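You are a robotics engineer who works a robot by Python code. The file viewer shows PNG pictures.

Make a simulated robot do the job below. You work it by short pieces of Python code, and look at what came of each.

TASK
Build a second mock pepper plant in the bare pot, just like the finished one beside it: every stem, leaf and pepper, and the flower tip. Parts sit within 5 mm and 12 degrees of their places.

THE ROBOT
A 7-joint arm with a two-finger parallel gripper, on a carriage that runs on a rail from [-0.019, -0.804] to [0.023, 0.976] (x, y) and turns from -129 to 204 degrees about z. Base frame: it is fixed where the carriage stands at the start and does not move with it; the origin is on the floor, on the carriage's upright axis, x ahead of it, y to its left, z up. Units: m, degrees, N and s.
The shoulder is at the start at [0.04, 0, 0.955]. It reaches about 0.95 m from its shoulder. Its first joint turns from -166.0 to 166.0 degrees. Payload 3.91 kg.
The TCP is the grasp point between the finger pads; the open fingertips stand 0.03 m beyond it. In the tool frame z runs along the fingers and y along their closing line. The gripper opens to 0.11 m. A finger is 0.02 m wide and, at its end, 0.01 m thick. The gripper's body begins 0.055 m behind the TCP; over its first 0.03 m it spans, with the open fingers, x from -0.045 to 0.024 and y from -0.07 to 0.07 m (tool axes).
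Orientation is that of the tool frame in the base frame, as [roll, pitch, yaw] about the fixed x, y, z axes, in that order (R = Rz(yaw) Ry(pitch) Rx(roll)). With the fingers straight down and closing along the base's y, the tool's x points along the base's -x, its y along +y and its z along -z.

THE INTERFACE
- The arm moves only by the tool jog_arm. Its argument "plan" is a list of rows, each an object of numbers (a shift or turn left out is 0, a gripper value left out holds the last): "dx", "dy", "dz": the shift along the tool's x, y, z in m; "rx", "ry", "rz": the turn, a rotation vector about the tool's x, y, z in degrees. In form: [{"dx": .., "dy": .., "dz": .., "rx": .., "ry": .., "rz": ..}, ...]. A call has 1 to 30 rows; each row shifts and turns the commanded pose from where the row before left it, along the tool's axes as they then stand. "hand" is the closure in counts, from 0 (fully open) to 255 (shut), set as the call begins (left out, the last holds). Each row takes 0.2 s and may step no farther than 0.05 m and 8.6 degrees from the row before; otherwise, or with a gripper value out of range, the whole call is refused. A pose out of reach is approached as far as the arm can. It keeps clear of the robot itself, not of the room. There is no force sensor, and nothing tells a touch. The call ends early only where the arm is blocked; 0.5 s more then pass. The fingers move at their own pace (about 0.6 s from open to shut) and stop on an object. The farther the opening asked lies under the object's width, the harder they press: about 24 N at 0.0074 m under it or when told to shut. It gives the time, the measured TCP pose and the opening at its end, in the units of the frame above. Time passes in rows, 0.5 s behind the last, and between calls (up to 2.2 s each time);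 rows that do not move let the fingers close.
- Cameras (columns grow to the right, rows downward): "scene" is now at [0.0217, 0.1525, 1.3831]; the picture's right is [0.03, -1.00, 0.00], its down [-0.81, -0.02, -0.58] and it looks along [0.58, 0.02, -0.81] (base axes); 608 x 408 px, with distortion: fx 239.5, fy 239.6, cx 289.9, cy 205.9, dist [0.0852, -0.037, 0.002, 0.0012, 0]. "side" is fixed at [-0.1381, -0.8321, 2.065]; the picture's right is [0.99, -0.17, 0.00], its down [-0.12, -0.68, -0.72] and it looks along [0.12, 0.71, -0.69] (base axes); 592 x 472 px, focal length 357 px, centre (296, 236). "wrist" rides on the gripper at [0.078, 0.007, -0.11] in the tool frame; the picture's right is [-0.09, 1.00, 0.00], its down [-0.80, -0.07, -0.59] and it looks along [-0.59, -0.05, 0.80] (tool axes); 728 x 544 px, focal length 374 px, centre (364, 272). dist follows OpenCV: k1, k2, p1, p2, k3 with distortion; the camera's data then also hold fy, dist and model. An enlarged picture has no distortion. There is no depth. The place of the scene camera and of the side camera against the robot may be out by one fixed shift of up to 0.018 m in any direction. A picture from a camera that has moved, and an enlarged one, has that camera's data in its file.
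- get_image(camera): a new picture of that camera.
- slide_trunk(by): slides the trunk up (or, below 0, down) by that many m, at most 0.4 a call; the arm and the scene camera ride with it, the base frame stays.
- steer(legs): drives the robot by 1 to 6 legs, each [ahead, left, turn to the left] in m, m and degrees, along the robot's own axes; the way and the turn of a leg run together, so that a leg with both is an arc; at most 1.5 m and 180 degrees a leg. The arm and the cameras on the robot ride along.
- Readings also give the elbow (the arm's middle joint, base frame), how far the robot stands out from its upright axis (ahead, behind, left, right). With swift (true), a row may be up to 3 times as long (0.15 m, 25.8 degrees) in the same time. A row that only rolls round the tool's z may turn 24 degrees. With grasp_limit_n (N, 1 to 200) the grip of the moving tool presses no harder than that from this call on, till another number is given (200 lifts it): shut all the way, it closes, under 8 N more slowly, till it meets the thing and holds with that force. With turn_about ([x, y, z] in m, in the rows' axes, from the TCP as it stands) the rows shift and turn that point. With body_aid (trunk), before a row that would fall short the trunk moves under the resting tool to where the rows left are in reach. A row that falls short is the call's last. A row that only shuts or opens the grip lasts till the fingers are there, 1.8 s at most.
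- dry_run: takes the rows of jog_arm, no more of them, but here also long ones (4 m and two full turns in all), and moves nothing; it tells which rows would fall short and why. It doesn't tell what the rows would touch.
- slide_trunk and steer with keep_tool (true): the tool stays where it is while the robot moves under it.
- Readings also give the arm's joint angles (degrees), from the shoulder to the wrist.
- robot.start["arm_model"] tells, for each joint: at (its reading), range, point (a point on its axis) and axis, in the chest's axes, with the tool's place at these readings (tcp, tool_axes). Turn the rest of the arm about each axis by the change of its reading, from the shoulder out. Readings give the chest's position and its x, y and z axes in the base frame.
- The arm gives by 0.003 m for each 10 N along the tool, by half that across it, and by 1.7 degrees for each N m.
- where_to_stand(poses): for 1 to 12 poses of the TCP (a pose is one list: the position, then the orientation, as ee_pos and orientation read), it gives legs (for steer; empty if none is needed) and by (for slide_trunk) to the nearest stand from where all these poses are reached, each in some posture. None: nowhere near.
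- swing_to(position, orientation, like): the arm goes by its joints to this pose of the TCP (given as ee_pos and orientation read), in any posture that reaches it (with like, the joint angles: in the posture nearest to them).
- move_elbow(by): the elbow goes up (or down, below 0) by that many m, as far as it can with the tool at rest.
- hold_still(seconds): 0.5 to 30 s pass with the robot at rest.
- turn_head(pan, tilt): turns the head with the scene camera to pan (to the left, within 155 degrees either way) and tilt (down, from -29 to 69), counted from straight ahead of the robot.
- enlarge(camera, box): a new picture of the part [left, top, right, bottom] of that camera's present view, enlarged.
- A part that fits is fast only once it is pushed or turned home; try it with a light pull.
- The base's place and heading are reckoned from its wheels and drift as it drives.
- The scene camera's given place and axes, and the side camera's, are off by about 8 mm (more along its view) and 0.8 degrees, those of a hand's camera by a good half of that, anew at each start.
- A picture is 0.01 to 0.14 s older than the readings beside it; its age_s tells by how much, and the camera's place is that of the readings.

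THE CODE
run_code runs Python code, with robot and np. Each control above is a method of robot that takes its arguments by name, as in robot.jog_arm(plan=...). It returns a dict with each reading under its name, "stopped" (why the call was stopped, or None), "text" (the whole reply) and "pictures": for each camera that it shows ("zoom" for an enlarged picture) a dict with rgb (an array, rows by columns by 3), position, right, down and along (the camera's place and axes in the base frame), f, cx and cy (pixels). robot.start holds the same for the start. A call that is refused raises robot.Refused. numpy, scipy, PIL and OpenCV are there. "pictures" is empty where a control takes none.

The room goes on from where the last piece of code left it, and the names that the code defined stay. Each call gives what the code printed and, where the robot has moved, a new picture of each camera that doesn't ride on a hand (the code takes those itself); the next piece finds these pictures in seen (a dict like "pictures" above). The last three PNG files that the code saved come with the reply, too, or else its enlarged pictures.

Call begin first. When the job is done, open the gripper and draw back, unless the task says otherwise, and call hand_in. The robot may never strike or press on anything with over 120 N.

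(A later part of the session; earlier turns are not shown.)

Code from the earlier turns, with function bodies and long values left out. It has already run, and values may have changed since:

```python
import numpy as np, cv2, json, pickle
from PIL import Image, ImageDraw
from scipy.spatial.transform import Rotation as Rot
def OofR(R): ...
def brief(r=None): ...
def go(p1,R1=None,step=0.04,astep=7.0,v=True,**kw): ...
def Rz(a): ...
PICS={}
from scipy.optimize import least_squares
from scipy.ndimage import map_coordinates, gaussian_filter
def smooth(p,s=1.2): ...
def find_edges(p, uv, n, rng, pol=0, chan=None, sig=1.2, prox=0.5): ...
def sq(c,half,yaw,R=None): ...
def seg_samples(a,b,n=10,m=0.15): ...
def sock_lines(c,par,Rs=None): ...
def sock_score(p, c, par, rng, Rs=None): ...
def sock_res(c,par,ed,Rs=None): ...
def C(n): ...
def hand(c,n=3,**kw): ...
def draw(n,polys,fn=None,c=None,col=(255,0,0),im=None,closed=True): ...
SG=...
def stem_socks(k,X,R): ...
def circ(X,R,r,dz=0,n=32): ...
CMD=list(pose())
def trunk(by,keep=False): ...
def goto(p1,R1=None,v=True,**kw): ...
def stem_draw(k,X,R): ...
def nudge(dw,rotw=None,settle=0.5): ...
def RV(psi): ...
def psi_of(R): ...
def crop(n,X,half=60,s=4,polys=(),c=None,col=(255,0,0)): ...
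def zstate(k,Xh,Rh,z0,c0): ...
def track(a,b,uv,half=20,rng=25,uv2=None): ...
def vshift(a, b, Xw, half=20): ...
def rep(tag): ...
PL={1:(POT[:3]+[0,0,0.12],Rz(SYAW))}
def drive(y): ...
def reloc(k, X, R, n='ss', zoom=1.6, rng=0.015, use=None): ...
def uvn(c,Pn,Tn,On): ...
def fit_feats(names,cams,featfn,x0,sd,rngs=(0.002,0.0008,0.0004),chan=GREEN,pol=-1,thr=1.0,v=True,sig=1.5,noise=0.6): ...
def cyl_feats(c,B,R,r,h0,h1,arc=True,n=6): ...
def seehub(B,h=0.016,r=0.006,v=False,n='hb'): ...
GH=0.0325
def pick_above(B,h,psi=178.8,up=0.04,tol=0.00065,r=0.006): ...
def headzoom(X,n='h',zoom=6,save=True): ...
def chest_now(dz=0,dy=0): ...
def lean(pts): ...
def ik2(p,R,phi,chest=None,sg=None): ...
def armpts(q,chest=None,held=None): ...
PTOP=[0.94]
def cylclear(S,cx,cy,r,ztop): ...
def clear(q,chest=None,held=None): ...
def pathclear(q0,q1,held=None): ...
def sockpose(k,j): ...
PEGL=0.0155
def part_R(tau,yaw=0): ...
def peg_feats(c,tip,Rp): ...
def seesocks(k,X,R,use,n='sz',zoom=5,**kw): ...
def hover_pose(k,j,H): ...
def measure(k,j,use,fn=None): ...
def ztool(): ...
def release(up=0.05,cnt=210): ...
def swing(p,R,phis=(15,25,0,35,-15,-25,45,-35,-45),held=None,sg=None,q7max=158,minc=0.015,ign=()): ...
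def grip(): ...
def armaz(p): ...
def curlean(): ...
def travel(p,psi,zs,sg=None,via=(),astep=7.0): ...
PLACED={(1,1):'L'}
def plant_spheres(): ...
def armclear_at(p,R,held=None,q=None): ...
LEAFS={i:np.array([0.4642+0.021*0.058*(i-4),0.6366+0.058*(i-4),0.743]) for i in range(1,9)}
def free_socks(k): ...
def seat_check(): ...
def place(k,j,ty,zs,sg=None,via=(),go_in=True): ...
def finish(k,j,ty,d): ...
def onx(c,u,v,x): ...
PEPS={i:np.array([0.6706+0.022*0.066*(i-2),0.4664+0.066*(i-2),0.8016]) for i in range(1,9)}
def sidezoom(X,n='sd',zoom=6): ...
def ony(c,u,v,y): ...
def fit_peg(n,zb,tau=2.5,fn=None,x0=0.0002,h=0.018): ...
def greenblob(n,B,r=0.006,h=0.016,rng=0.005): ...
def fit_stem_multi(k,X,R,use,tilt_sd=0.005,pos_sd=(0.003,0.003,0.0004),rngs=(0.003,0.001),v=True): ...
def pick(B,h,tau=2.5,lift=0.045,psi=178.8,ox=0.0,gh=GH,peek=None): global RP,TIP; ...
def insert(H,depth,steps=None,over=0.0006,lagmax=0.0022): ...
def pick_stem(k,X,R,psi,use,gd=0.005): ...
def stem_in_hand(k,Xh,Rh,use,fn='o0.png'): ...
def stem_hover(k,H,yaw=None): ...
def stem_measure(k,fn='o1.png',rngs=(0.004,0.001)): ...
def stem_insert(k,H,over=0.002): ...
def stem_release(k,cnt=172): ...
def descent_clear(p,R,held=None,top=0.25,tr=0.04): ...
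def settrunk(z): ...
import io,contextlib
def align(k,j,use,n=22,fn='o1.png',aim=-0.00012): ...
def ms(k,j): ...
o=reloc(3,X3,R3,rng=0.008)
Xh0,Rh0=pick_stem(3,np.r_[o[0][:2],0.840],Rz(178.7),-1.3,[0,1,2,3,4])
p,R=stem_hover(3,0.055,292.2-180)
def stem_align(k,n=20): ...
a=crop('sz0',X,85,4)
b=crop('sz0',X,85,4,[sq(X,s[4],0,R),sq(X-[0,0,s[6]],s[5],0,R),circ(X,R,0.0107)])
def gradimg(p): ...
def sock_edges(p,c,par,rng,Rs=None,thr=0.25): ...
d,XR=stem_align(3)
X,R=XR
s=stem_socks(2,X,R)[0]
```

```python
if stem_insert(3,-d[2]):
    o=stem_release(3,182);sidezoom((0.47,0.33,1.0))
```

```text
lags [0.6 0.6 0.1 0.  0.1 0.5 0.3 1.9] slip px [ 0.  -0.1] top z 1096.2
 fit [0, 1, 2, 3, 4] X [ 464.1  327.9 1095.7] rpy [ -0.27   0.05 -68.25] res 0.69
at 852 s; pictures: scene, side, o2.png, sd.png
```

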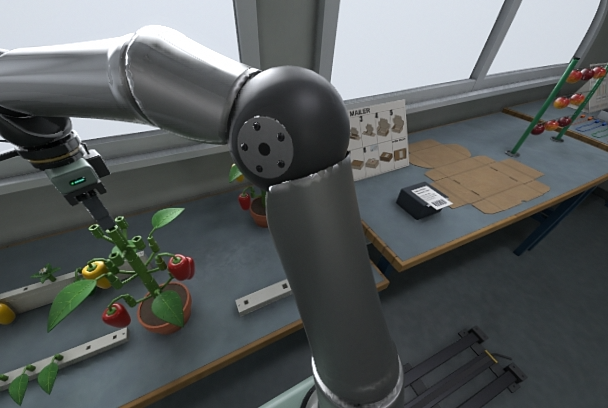

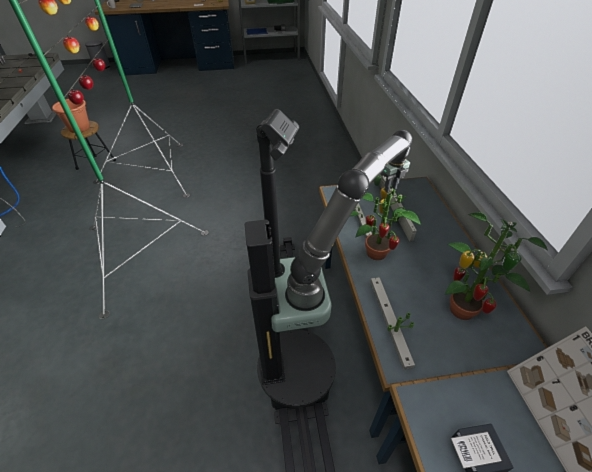

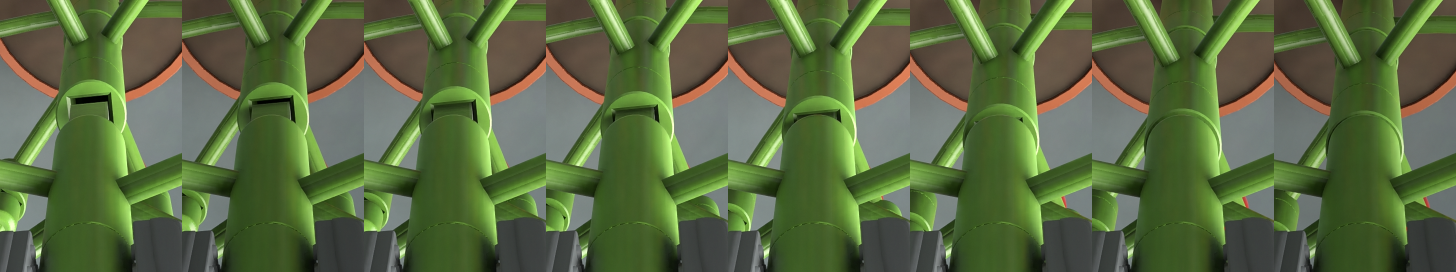

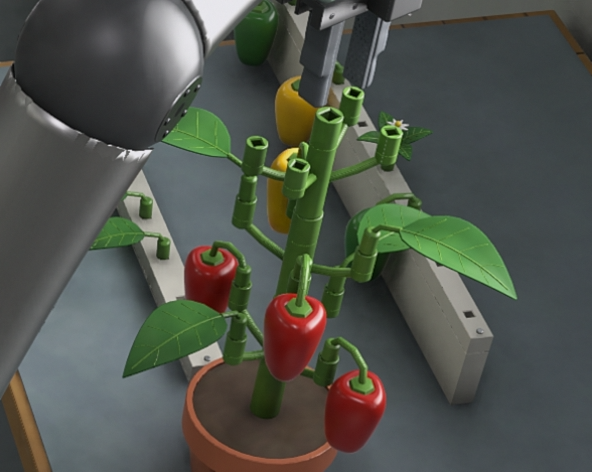

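```python
PL[3]=(np.array([0.4642,0.3276,1.0961]),Rz(291.8));PTOP[0]=1.13
LEFF={1:0.12,2:0.15,3:0.19,4:0.23}
def fit_stem_multi(k,X,R,use,tilt_sd=0.006,pos_sd=(0.008,0.008,0.0004),rngs=None,v=True):
    onplant=k in PL and np.linalg.norm(X-PL[k][0])<1e-6
    if rngs is None: rngs=(0.005 if not onplant or k<3 else 0.011,0.0012)
    names=seesocks(k,X,R,use,zoom=4.2 if rngs[0]>0.006 else 5);X0,R0=X.copy(),R.copy();x=np.zeros(6);cams={n:C(n) for n in names};pos_sd=np.array(pos_sd)
    kk=1/LEFF[k] if onplant else 0
    def un(x): return X0+x[:3],Rot.from_rotvec(x[3:]).as_matrix()@R0
    for it,rng in enumerate(rngs):
        X,R=un(x);E=[]
        for n in names:
            j=int(n[-1]);c=cams[n];s=stem_socks(k,X,R)[j]
            ed=sock_edges(PICS[n],c,s,max(3,int(rng*c['f']/((s[:3]-c['position'])@c['along']))),R)
            if len(ed)>=4:E.append((c,j,ed))
        if not E: raise RuntimeError('no socket found')
        def res(x):
            X,R=un(x);S=stem_socks(k,X,R)
            r=np.concatenate([sock_res(c,S[j],ed,R)/0.8 for c,j,ed in E]);r=np.sign(r)*np.sqrt(4*np.log1p(r*r/4))
            return np.r_[r,x[:3]/pos_sd,(x[3:5]-kk*np.array([-x[1],x[0]]))/tilt_sd,x[5]/0.05]
        if it==0:
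            ex=lambda y:np.r_[y[0],y[1],0,-kk*y[1],kk*y[0],y[2]]
            def res0(y):
                X,R=un(ex(y));S=stem_socks(k,X,R);return np.r_[np.concatenate([sock_res(c,S[j],ed,R) for c,j,ed in E]),y[2]/0.02]
            x=ex(least_squares(res0,np.zeros(3),x_scale=[.001,.001,.01],loss='soft_l1',f_scale=2).x)
        s=least_squares(res,x,x_scale=[.001]*3+[.01]*3);x=s.x
    X,R=un(x)
    if v: print(' fit',[j for c,j,ed in E],'X',(X*1000).round(1),'rpy',OofR(R).round(2),'res %.2f'%(np.median(abs(s.fun[:-6]))),end=' ')
    return X,R,[j for c,j,ed in E]
go(CMD[0]+[0,0,0.09],v=False)
drive(0.61);settrunk(1.05)
travel(PEPS[3]+[0,0,0.08],178.8,1.20,sg=1)
print(descent_clear(PEPS[3]+[0,0,GH],RV(178.8),top=0.35))
```

```text
t 858.1 pos [0.4822, 0.8828, 1.2341] ori [-179.8, -0.1, 110.7] w 0.0315 q [-7.9, 21.7, 40.6, 64.3, -14.0, 98.8, 111.7] base [0.0133, 0.6126, -1.7] chestz 1.0071 elb [0.2162, 0.6524, 1.3493]  
travel dpsi -112 q [3.4, 39.4, -4.7, 43.0, 3.0, 97.3, 172.9] lean -3 elb [0.3202, 0.5829, 1.3197]
{'arm': 0.103, 'hand': 0.069, 'fingers': 0.088, 'ik': -0.0}
at 865 s; pictures: scene, side
```

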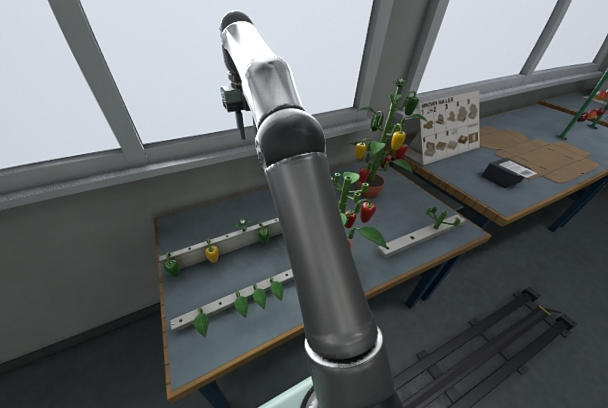

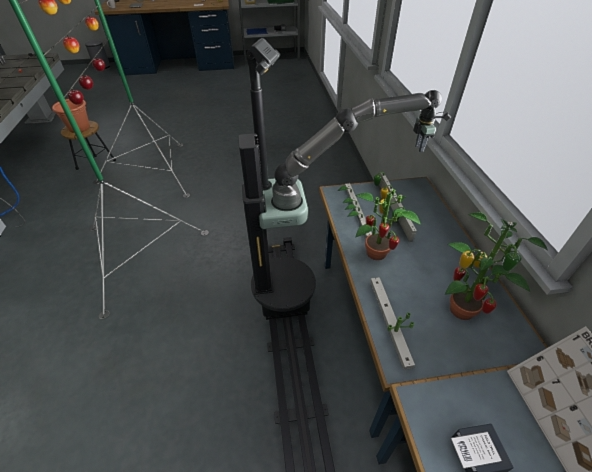

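```python
pick(PEPS[3],0.016,gh=0.032,lift=0.06);brief()
go(CMD[0]+[-0.03,0,0.12],step=0.03,v=False)
d=place(3,4,'P',1.225,go_in=False);brief()
```

```text
hub [671.8 532.1 801.6] off [ -0.48  -0.43 -72.16] sc 30 tries 2 w 0.0184
at grip [-0.4   0.25 31.67] zb 31.9
width 0.0104
x [-0.4782 -0.0489  0.211 ] n 15 res 0.31/0.8
t 879.0 pos [0.6717, 0.5331, 0.8931] ori [179.5, -0.1, -1.3] w 0.0104 q [-4.1, 50.8, -15.7, 77.6, 14.7, 53.4, 164.6] base [0.0133, 0.6126, -1.7] chestz 1.0705 elb [0.3696, 0.6146, 1.2818]  
travel dpsi 178 q [33.7, 22.2, 5.3, 70.1, -2.1, 87.6, -27.3] lean 2 elb [0.2, 0.511, 1.4067]
{'arm': 0.095, 'hand': 0.069, 'fingers': 0.003, 'ik': -0.0}
fit [0, 1, 4] X [ 463.4  327.9 1095.3] rpy [  0.6   -0.22 -68.42] res 0.43   sock-tip [ -0.7    0.26 -25.32] peg rpy in socket [0.71 0.63 0.35] | local [ -0.72   0.22 -25.32] tries 16
t 907.7 pos [0.5118, 0.3233, 1.1478] ori [179.2, 2.6, 176.6] w 0.0104 q [34.8, 21.9, 5.1, 82.8, 0.0, 73.5, -28.7] base [0.0133, 0.6126, -1.7] chestz 1.07 elb [0.1991, 0.5072, 1.4056]
at 908 s; pictures: scene, side, o0.png, o1.png
```

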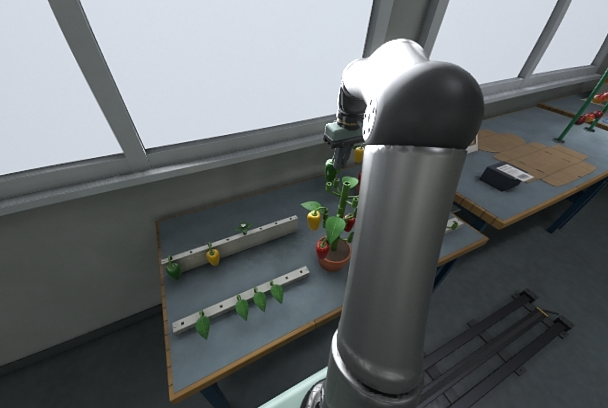

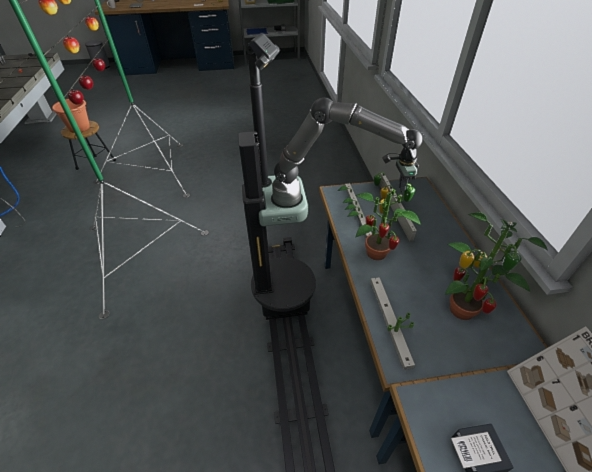

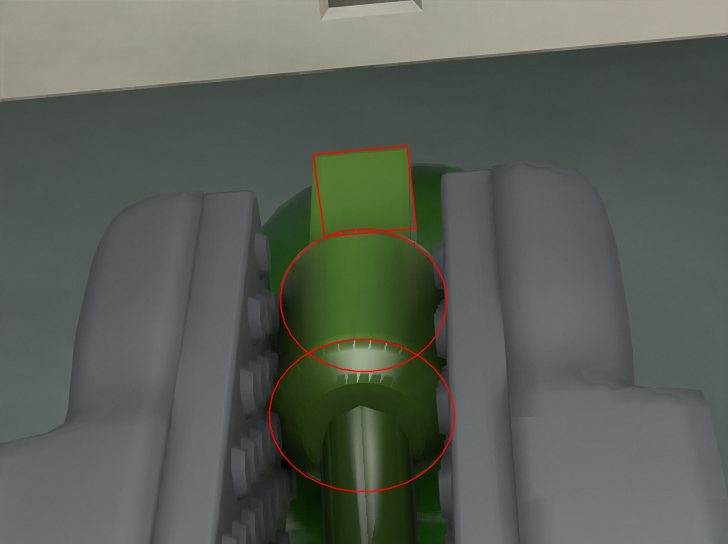

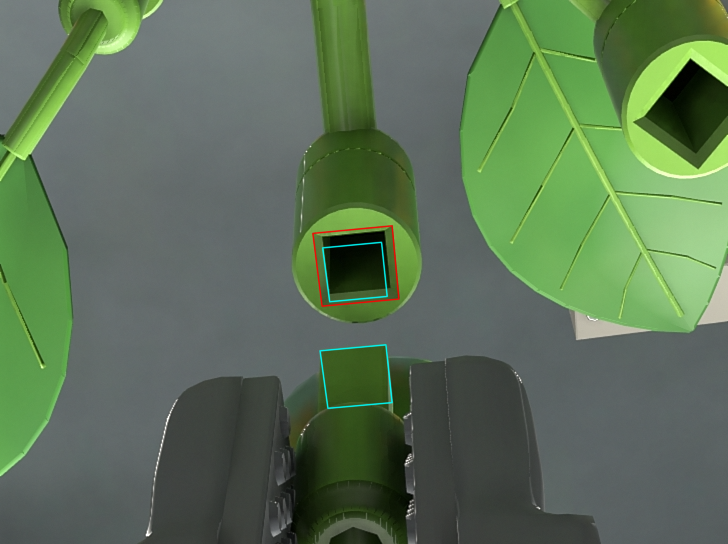

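```python
finish(3,4,'P',d);sidezoom((0.47,0.33,1.0));
```

```text
lags [1.8 1.  1.1 1.5 0.5 0.7 1.1 1.3]
extra 1 mm: cup shift px [0.3 4.9] (free would be +5.5) hub [ 0. -0.]
extra 1 mm: cup shift px [ 0.2 -0.6] (free would be +5.5) hub [-0. -0.]
at 918 s; pictures: scene, side, o2.png, sd.png
```

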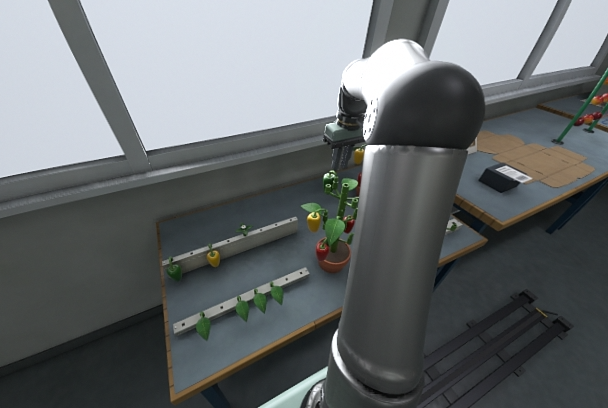

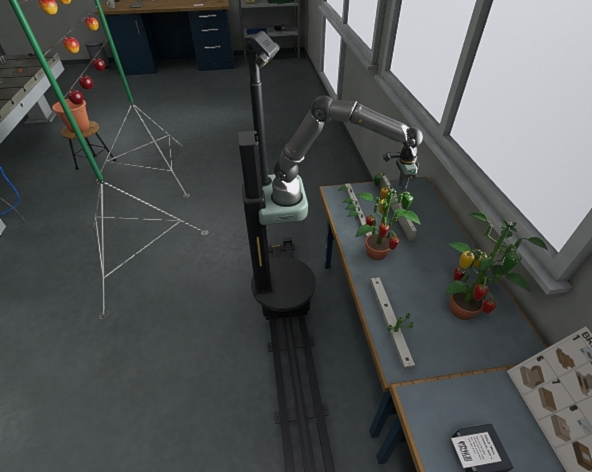

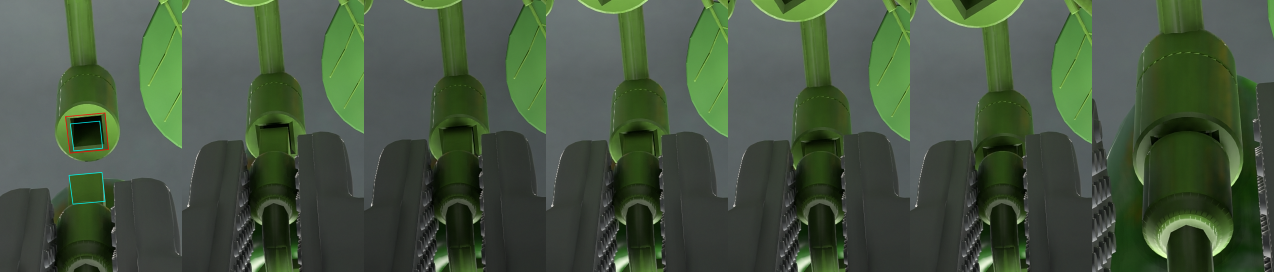

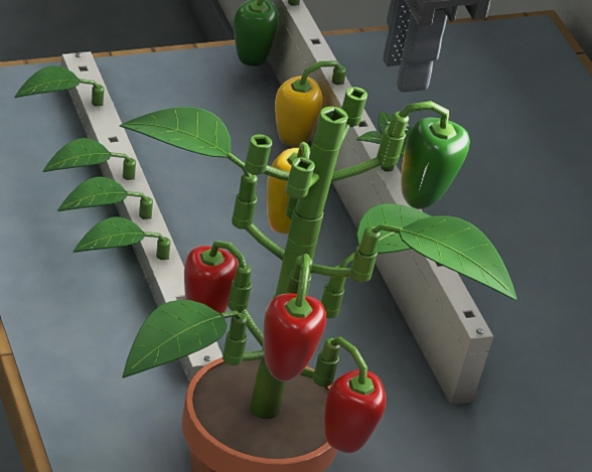

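```python
go(CMD[0]+[0,0,0.04],v=False);settrunk(1.05)
travel(PEPS[6]+[0,0,0.08],178.8,1.19,sg=-1)
print(descent_clear(PEPS[6]+[0,0,GH],RV(178.8),top=0.3))
pick(PEPS[6],0.016,gh=0.032,lift=0.06);brief()
go(CMD[0]+[-0.03,0,0.12],step=0.03,v=False)
d=place(3,2,'P',1.23,sg=1,go_in=False);brief()
```

```text
travel dpsi 182 q [1.6, 45.8, 40.6, 39.9, -28.4, 100.8, -157.1] lean 32 elb [0.3463, 0.6194, 1.2958]
{'arm': 0.13, 'hand': 0.263, 'fingers': 0.27, 'ik': -0.0}
hub [677.9 730.2 801.6] off [  0.12   0.31 -72.33] sc 29 tries 0 w 0.0194
at grip [ 0.52 -0.26 31.14] zb 31.7
width 0.0106
x [ 0.8543 -0.1378  0.7581] n 15 res 0.34/1.2
t 938.5 pos [0.6749, 0.7283, 0.8931] ori [180.0, 0.1, -1.2] w 0.0106 q [8.0, 56.5, 36.3, 74.7, -34.9, 60.0, -147.3] base [0.0133, 0.6126, -1.7] chestz 1.0665 elb [0.3875, 0.5765, 1.2551]  
travel dpsi -362 q [23.7, 9.4, -14.8, 87.4, 2.4, 83.4, 142.5] lean -3 elb [0.1377, 0.5623, 1.4366]
{'arm': 0.096, 'hand': 0.069, 'fingers': 0.002, 'ik': -0.0}
fit [0, 2, 3] X [ 467.9  327.1 1095.6] rpy [ -1.99   0.96 -67.95] res 0.39   sock-tip [  0.66  -0.15 -23.01] peg rpy in socket [ 0.16  0.6  -0.39] | local [ -0.66   0.11 -23.01] tries 3
t 960.2 pos [0.4187, 0.3291, 1.1476] ori [179.9, 4.1, -4.1] w 0.0106 q [22.3, 13.1, -15.1, 96.0, 1.0, 74.6, 144.9] base [0.0133, 0.6126, -1.7] chestz 1.0701 elb [0.1625, 0.554, 1.4321]
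at 960 s; pictures: scene, side, o0.png, o1.png
```

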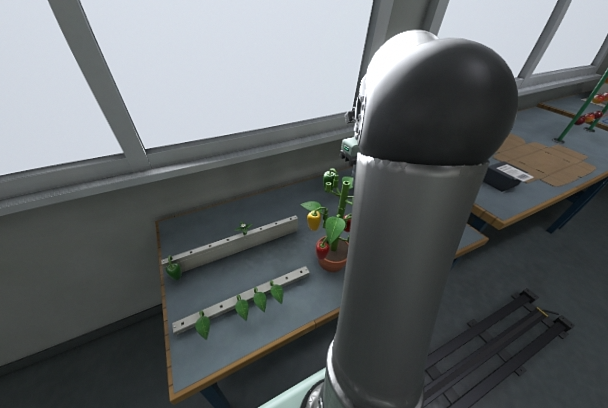

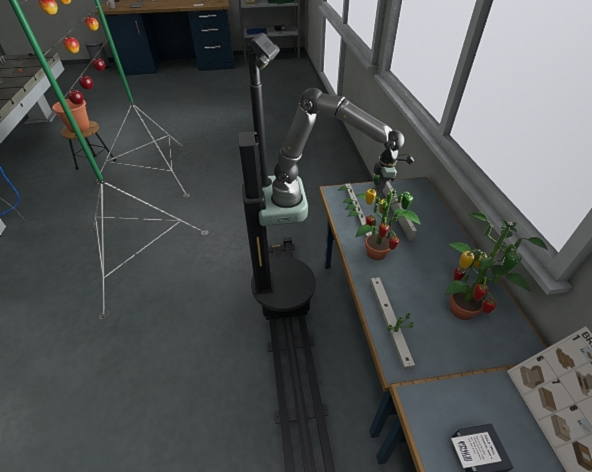

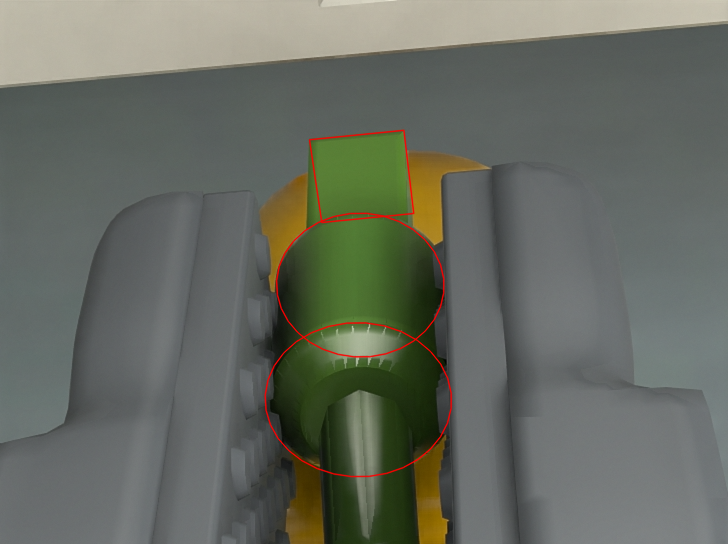

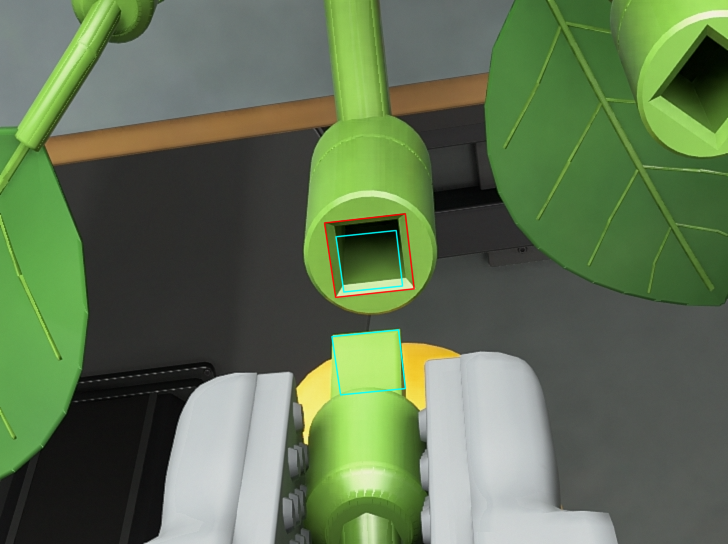

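```python
def finish(k,j,ty,d):
    if not insert(-d[2],PEGL): raise RuntimeError('blocked')
    for i in range(5):
        if seat_check()<2.0: break
        trunk(-0.001)
    else: raise RuntimeError('not home')
    release();PLACED[k,j]=ty
    a=cv2.resize(PICS['rl']['rgb'][:,182:546],(182,272),interpolation=cv2.INTER_AREA)
    b=cv2.resize(np.array(Image.open('o1.png'))[:,182:546],(182,272),interpolation=cv2.INTER_AREA)
    Image.fromarray(np.hstack([b,np.array(Image.open('o2.png'))[:,182:182*6],a])).save('o2.png')
    import os;os.remove('o1.png')
finish(3,2,'P',d);sidezoom((0.47,0.33,1.0));fit_stem_multi(3,*PL[3],free_socks(3));
```

```text
lags [0.9 0.5 1.  0.5 0.9 0.8 1.3 0.1]
extra 1 mm: cup shift px [-0.3 -0.4] (free would be +5.5) hub [-0. -0.]
 fit [0, 3] X [ 464.8  327.3 1096.2] rpy [ -0.42   0.14 -68.11] res 0.38
at 969 s; pictures: scene, side, o2.png, sd.png
```

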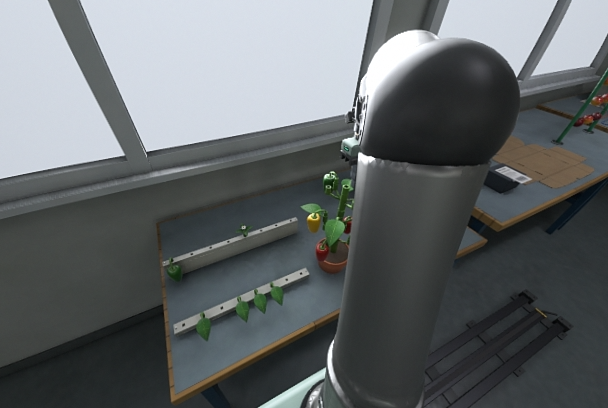

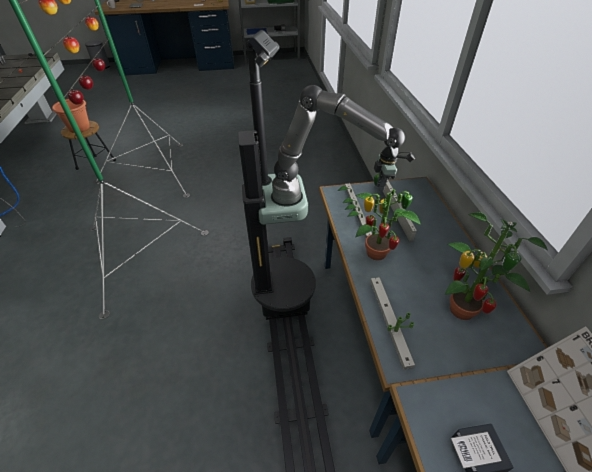

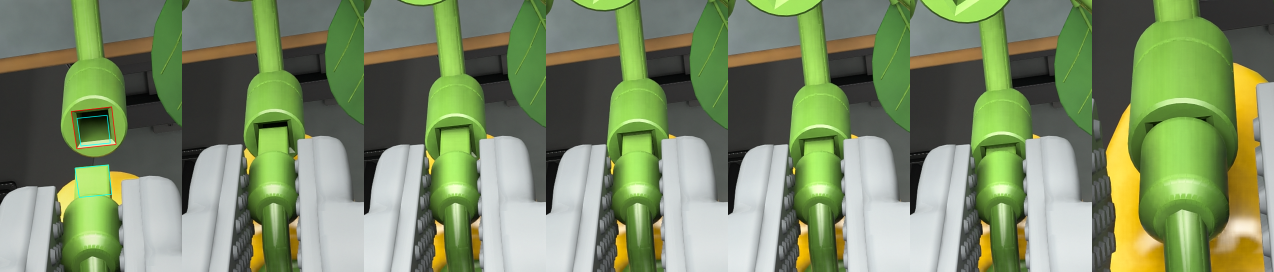

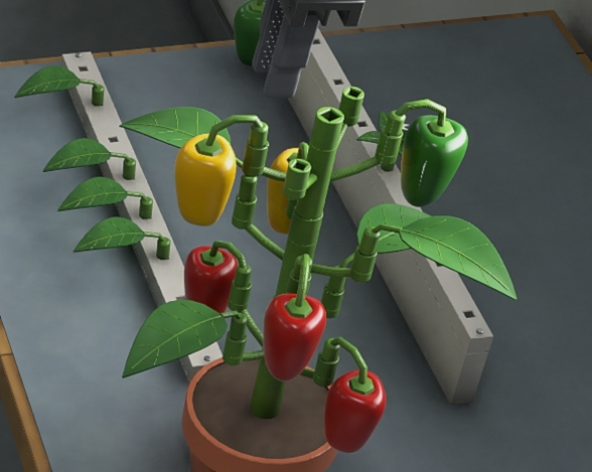

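```python
go(CMD[0]+[0,0,0.04],v=False);settrunk(1.04)
travel(LEAFS[3]+[0,0,0.08],178.8,1.19,sg=1)
c=descent_clear(LEAFS[3]+[0,0,GH],RV(178.8),top=0.35);print(c);assert min(c['arm'],c['hand'])>0.02
pick(LEAFS[3],0.02);brief()
place(3,3,'l',1.20,sg=1);brief()
```

```text
travel dpsi 3 q [-59.3, 3.9, -65.7, 97.7, 3.7, 80.6, 172.3] lean -5 elb [0.1041, 0.6296, 1.4161]
{'arm': 0.094, 'hand': 0.075, 'fingers': 0.073, 'ik': -0.0}
hub [463.6 578.8 743. ] off [ -0.65   0.06 -72.46] sc 29 tries 1 w 0.0197
at grip [-1.09 -0.16 34.45] zb 33.1
width 0.0105
x [ 0.1694 -0.0029  1.0717] n 15 res 0.51/1.8
t 987.8 pos [0.4646, 0.5777, 0.822] ori [-180.0, -0.1, -1.1] w 0.0105 q [-28.4, 38.7, -36.9, 124.7, 46.7, 31.2, 135.1] base [0.0133, 0.6126, -1.7] chestz 1.0434 elb [0.2993, 0.7092, 1.3204]  
travel dpsi 48 q [-5.7, 22.8, -61.4, 81.8, 20.3, 86.8, 76.6] lean -25 elb [0.2208, 0.5908, 1.3897]
{'arm': 0.095, 'hand': 0.059, 'fingers': 0.004, 'ik': -0.0}
fit [0, 3] X [ 465.   327.  1096.5] rpy [ -0.34   0.26 -67.96] res 0.47   sock-tip [  0.43   0.54 -24.05] peg rpy in socket [ 0.53  0.87 -0.19] | local [ -0.69  -0.06 -24.05] tries 5
lags [-0.3  0.6 -0.   0.8 -1.2  0.2 -0.6  0.4]
extra 1 mm: cup shift px [-0.9  0.9] (free would be +5.5) hub [-0.  0.]
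t 1007.6 pos [0.4314, 0.2904, 1.1656] ori [179.9, 1.8, 45.7] w 0.0194 q [-7.2, 25.1, -62.4, 87.2, 20.5, 80.8, 76.4] base [0.0133, 0.6126, -1.7] chestz 1.0533 elb [0.2335, 0.5944, 1.3927]
at 1008 s; pictures: scene, side, o0.png, o2.png
```

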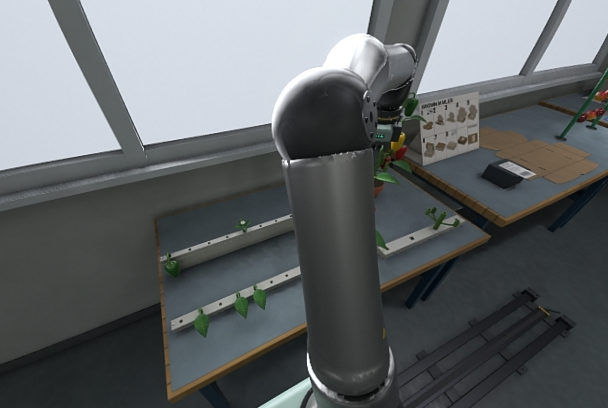

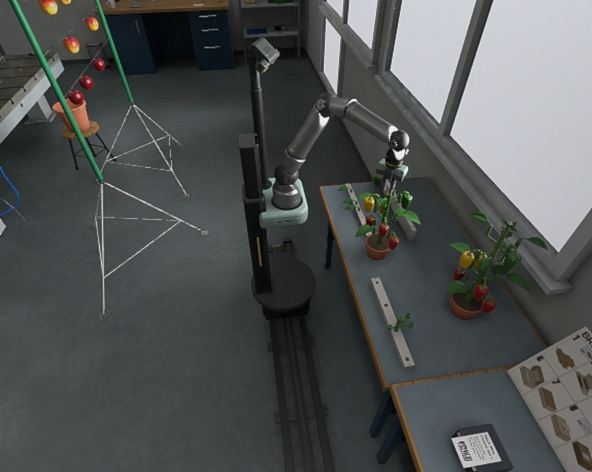

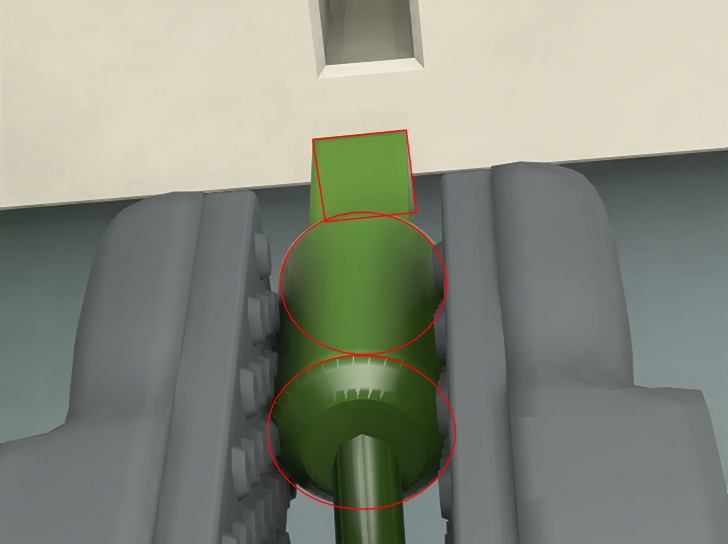

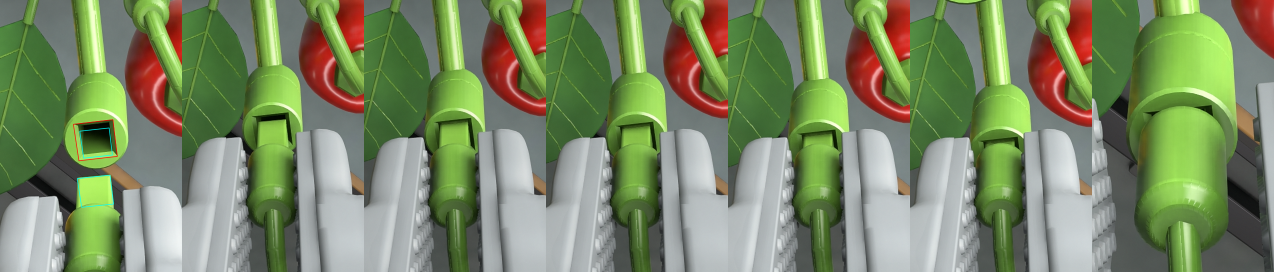

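```python
go(CMD[0]+[0,0,0.04],v=False);settrunk(1.04)
travel(LEAFS[4]+[0,0,0.08],178.8,1.20,sg=1)
c=descent_clear(LEAFS[4]+[0,0,GH],RV(178.8),top=0.35);print(c);assert min(c['arm'],c['hand'])>0.02
pick(LEAFS[4],0.02);brief()
place(3,1,'l',1.205);brief();sidezoom((0.47,0.33,1.0));
```

```text
travel dpsi -47 q [-82.5, 10.7, -87.2, 97.4, 11.0, 82.1, 172.9] lean -14 elb [0.1038, 0.6754, 1.4172]
{'arm': 0.151, 'hand': 0.13, 'fingers': 0.13, 'ik': -0.0}
hub [464.8 637.8 743. ] off [ -0.55   0.63 -72.72] sc 28 tries 2 w 0.0194
at grip [-0.08 -0.12 31.4 ] zb 32.1
width 0.0105
x [ 0.1606 -0.1077  0.78  ] n 15 res 0.39/1.6
t 1027.1 pos [0.4648, 0.6349, 0.8197] ori [-179.8, 0.1, -1.1] w 0.0105 q [-45.8, 45.6, -49.1, 124.4, 60.0, 38.8, 132.7] base [0.0133, 0.6126, -1.7] chestz 1.0458 elb [0.2796, 0.7913, 1.2956]  
travel dpsi 228 q [-2.7, 20.8, -42.1, 77.1, 13.7, 87.3, -86.4] lean -17 elb [0.2163, 0.5867, 1.3897]
{'arm': 0.094, 'hand': 0.058, 'fingers': 0.003, 'ik': -0.0}
fit [0, 1] X [ 463.9  326.3 1095.8] rpy [ -0.34   0.07 -67.36] res 0.34   sock-tip [ -0.6  -0.4 -22.8] peg rpy in socket [ 0.12  0.48 -0.01] | local [ -0.7    0.16 -22.8 ] tries 6
lags [1.1 0.3 1.3 1.6 1.1 0.9 0.5 1.2]
extra 1 mm: cup shift px [0.3 6.2] (free would be +5.5) hub [0.1 0. ]
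extra 1 mm: cup shift px [-0.1  0.5] (free would be +5.5) hub [ 0. -0.]
t 1055.4 pos [0.4968, 0.3639, 1.1652] ori [179.6, 1.4, -133.2] w 0.0195 q [-3.6, 21.6, -42.9, 84.6, 16.2, 80.0, -88.9] base [0.0133, 0.6126, -1.7] chestz 1.0557 elb [0.2227, 0.5899, 1.4001]
at 1055 s; pictures: scene, side, o0.png, o2.png, sd.png
```

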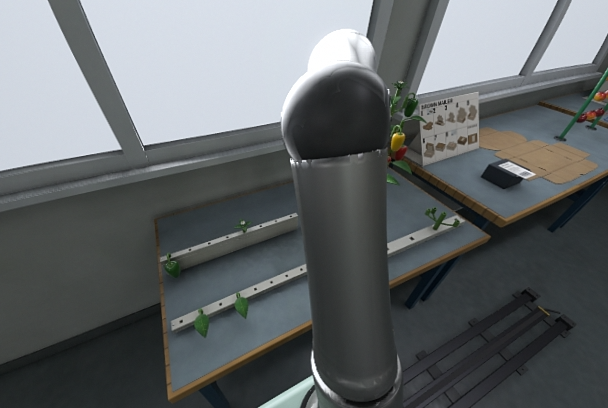

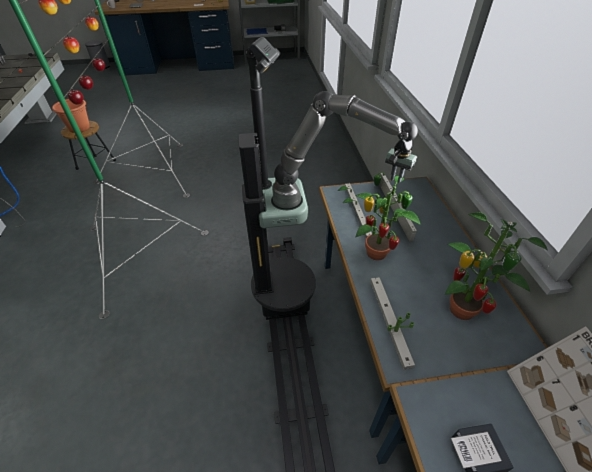

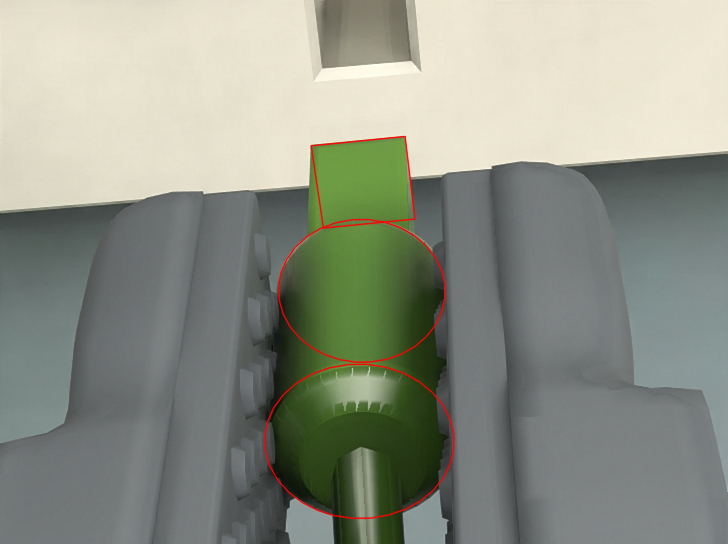

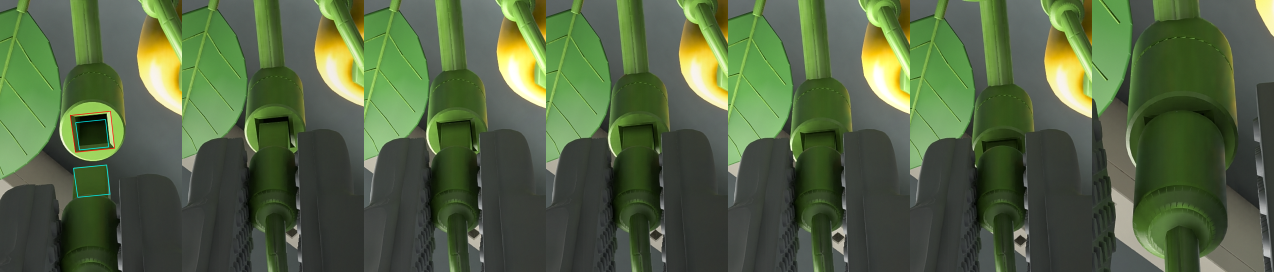

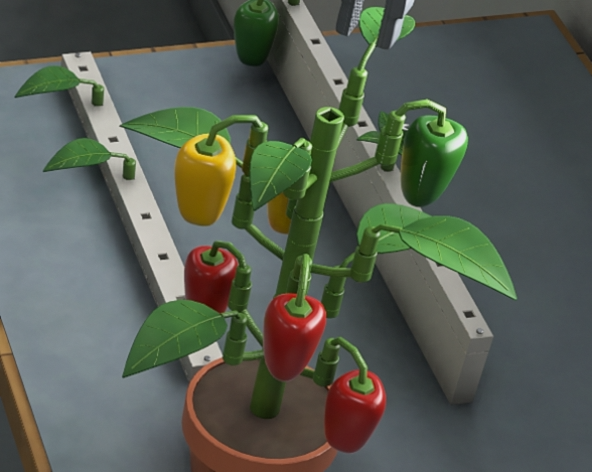

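```python
travel((0.41,0.47,1.26),91,1.26,sg=-1)
hand(188,n=4)
drive(0.05)
X4,R4=np.array([0.3874,-0.1248,0.840]),Rz(-1.2)
travel(X4+[0,0,0.09],91,1.22)
goto(X4+[0,0,0.09],RV(91),step=0.03)
o=reloc(4,X4,R4,rng=0.008);draw('ss',stem_draw(4,*o),'o1.png');
```

```text
travel dpsi 44 q [-13.4, -2.2, -32.0, 93.4, -1.4, 88.8, -111.3] lean 2 elb [0.0767, 0.5965, 1.4346]
t 1063.8 pos [0.3971, -0.091, 1.2603] ori [179.5, -0.1, -89.9] w 0.0285 q [-13.4, -2.2, -32.0, 93.4, -1.4, 88.8, -111.3] base [0.0021, 0.0585, -2.4] chestz 1.0561 elb [0.0637, 0.04, 1.4364]  
travel dpsi 1 q [-10.3, -1.5, -34.7, 99.0, -0.6, 82.3, -117.9] lean 1 elb [0.0662, 0.041, 1.4344]
t 1070.7 pos [0.3881, -0.1258, 0.9301] ori [-180.0, 0.2, -89.0] w 0.0285 q [-2.3, 20.3, -31.2, 126.8, 17.7, 37.0, -135.2] base [0.0021, 0.0585, -2.4] chestz 1.056 elb [0.2034, 0.0379, 1.3988]  
coarse 2.8 [-0.8 -1.4  0. ]
fit [0, 1, 2, 3] X [ 386.9574 -125.8763  840.4222] rpy [-0.08 -0.02 -1.33] res 0.08/0.5 sd [0.05 0.07 0.14]
at 1071 s; pictures: scene, side, o1.png
```

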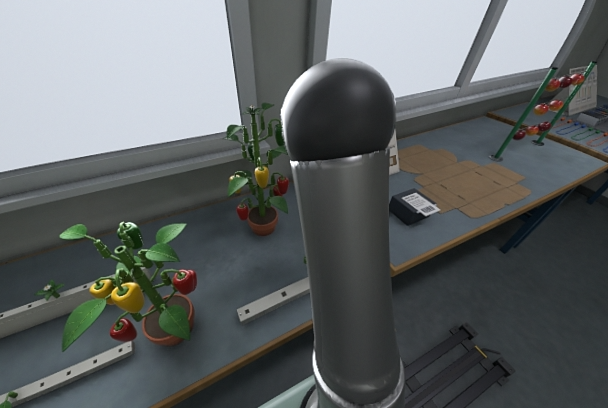

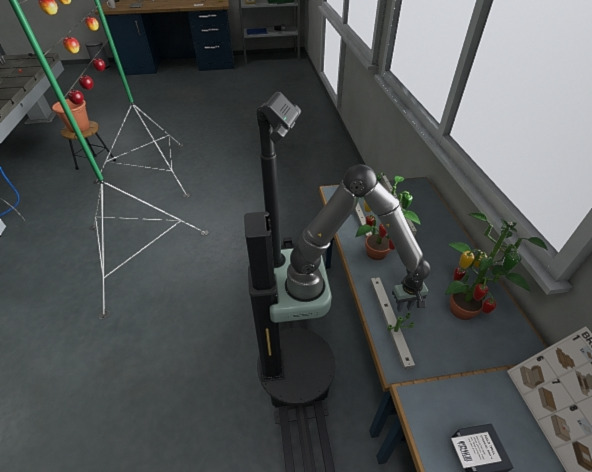

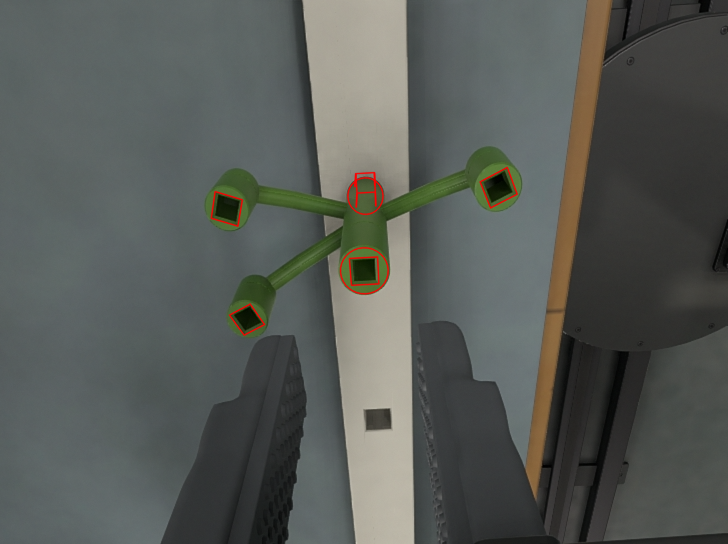

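```python
Xh0,Rh0=pick_stem(4,np.r_[o[0][:2],0.840],Rz(-1.3),91,[0,1,2,3])
Xh,Rh=stem_in_hand(4,Xh0,Rh0,[0,1,2,3])
PL[3]=(np.array([0.4642,0.3272,1.0961]),Rz(292.4))
p,R=stem_hover(4,0.05,292.4);print(p,psi_of(R))
go(CMD[0]+[0,0,0.2],step=0.03,v=False);settrunk(1.11)
travel(p,psi_of(R),1.285);goto(p,R,step=0.02)
d,XR=stem_align(4)
X,R=XR;s=stem_socks(3,X,R)[0]
Image.fromarray(crop('sz0',X,85,3,[sq(X,s[4],0,R),sq(X-[0,0,s[6]],s[5],0,R),circ(X,R,0.0097)])).save('o2.png')
```

```text
offset [ -0.01  -0.18 -43.83] [0, 1, 2, 3] tries 1
 fit [0, 2, 3] X [ 387.4 -125.3  840.9] rpy [ 0.05 -0.01 -1.31] res 0.76 [0.49 0.12 5.35] [179.85  -0.06 -87.68]
width 0.0165
in hand [0, 1, 2, 3] [0.87 0.11 5.38] [-179.99   -0.04  -87.65] tip [  0.84   0.19 118.88]
[0.465  0.3275 1.265 ] 24.746430259627157
travel dpsi -66 q [-39.4, 15.7, -5.4, 76.8, 1.4, 87.4, 6.7] lean -2 elb [0.1564, 0.1366, 1.4672]
t 1091.8 pos [0.4638, 0.3267, 1.2644] ori [180.0, 0.1, -155.2] w 0.0165 q [-39.3, 15.7, -5.3, 79.8, 1.4, 84.4, 6.6] base [0.0021, 0.0585, -2.4] chestz 1.1094 elb [0.1564, 0.1366, 1.4672]  
fit [0] X [ 464.   326.4 1096.2] rpy [  0.13   0.19 -67.94] res 0.37  sock-tip [  0.34   0.34 -48.46] dyaw 0.50 stem rpy [  0.18  -0.01 -68.44] tries 13
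at 1104 s; pictures: scene, side, o0.png, o1.png, o2.png
```

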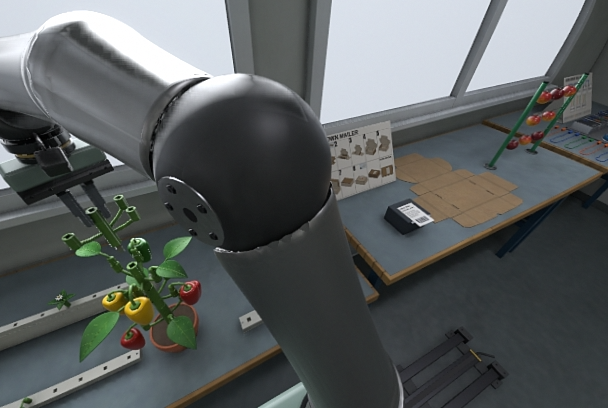

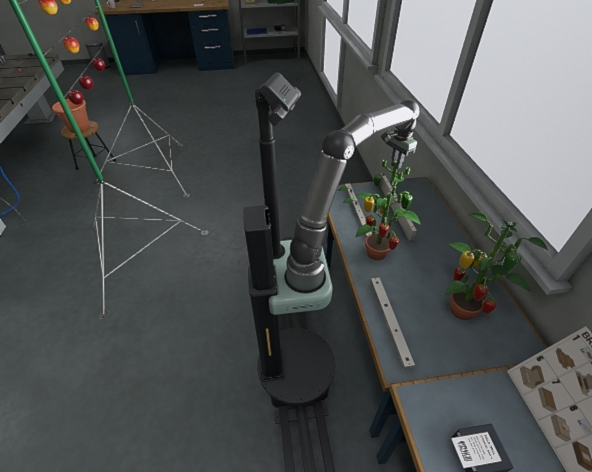

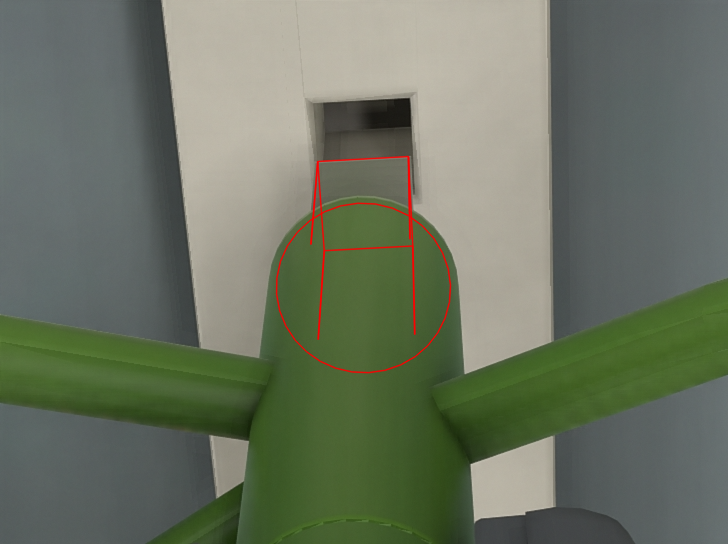

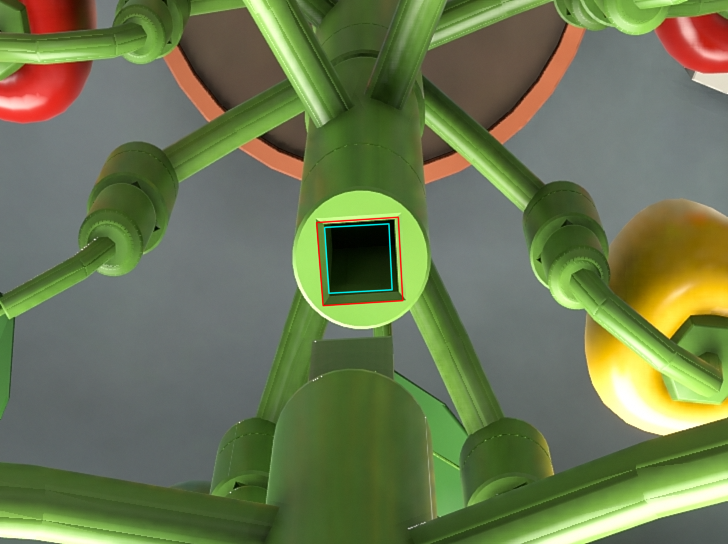

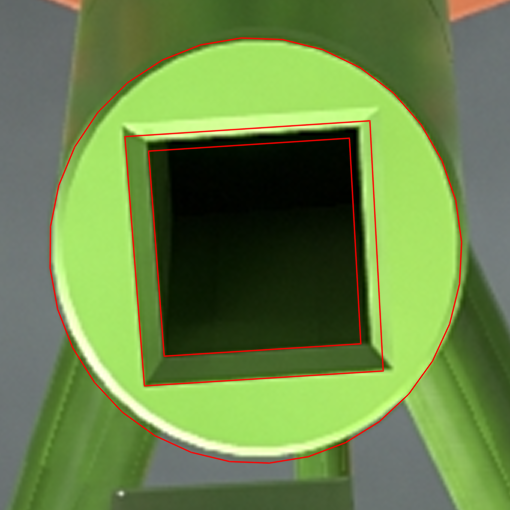

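```python
SG[3]['top']=[0.00595,0.00495,0.0011];SG[4].update(peg=0.00475,r=0.0085)
d,XR=stem_align(4)
X,R=XR;s=stem_socks(3,X,R)[0]
Image.fromarray(crop('sz0',X,85,3,[sq(X,s[4],0,R),sq(X-[0,0,s[6]],s[5],0,R),circ(X,R,0.0097)])).save('o1.png')
```

```text
fit [0] X [ 463.1  326.9 1096.1] rpy [  0.34  -0.03 -67.59] res 0.18  sock-tip [  0.66  -0.05 -49.7 ] dyaw -0.13 stem rpy [  0.1    0.05 -67.46] tries 9
at 1113 s; pictures: scene, side, o1.png
```

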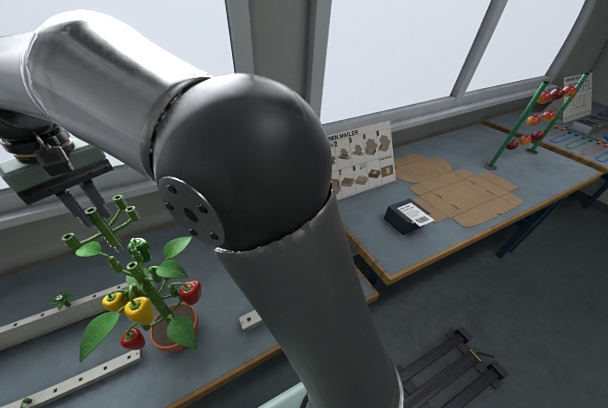

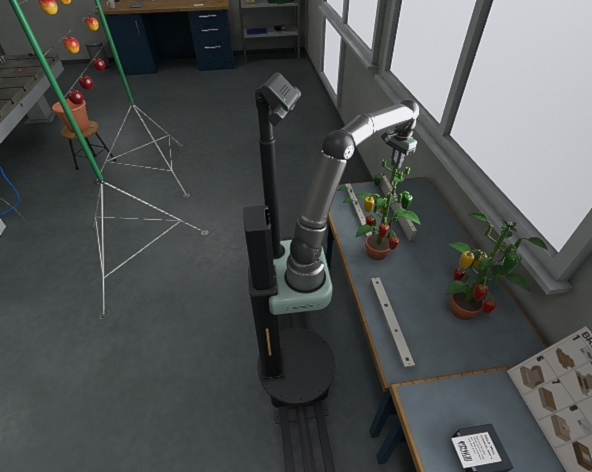

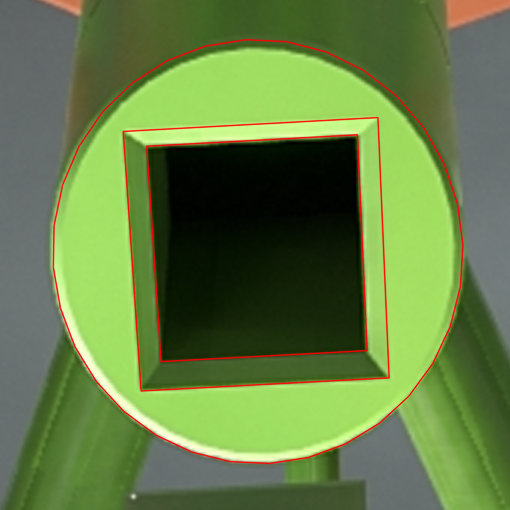

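```python
def stem_align(k,n=25):
    for i in range(n):
        buf=io.StringIO()
        with contextlib.redirect_stdout(buf): d,dy,XR=stem_measure(k)
        if abs(dy)>0.7: nudge([d[0],d[1],0],[0,0,dy]);continue
        if max(abs(Rz(OofR(XR[1])[2]).T@d)[:2])<0.0003+0.000012*max(0,i-4): print(buf.getvalue().strip(),'tries',i);return d,XR
        rot=np.zeros(3)
        if i%3==2: rot=np.array([0,0,np.sign(dy)*0.5])
        nudge([d[0]*.9,d[1]*.9,np.random.uniform(-.0007,.0007)],rot)
    print(buf.getvalue());raise RuntimeError('no alignment')
d,XR=stem_align(4)
if stem_insert(4,-d[2]):
    o=stem_release(4,188);sidezoom((0.47,0.33,1.05))
```

```text
fit [0] X [ 463.7  327.1 1096.2] rpy [  0.18  -0.03 -67.73] res 0.20  sock-tip [  0.21   0.14 -50.73] dyaw 0.19 stem rpy [  0.13   0.01 -67.91] tries 4
lags [ 0.1  0.2 -0.1 -0.2 -0.3 -0.6 -0.5  0.8] slip px [ 0.1 -0. ] top z 1185.2
 fit [0, 1, 2, 3] X [ 464.   326.2 1186.1] rpy [  0.16   0.1  -68.01] res 0.54
at 1125 s; pictures: scene, side, o1.png, o2.png, sd.png
```

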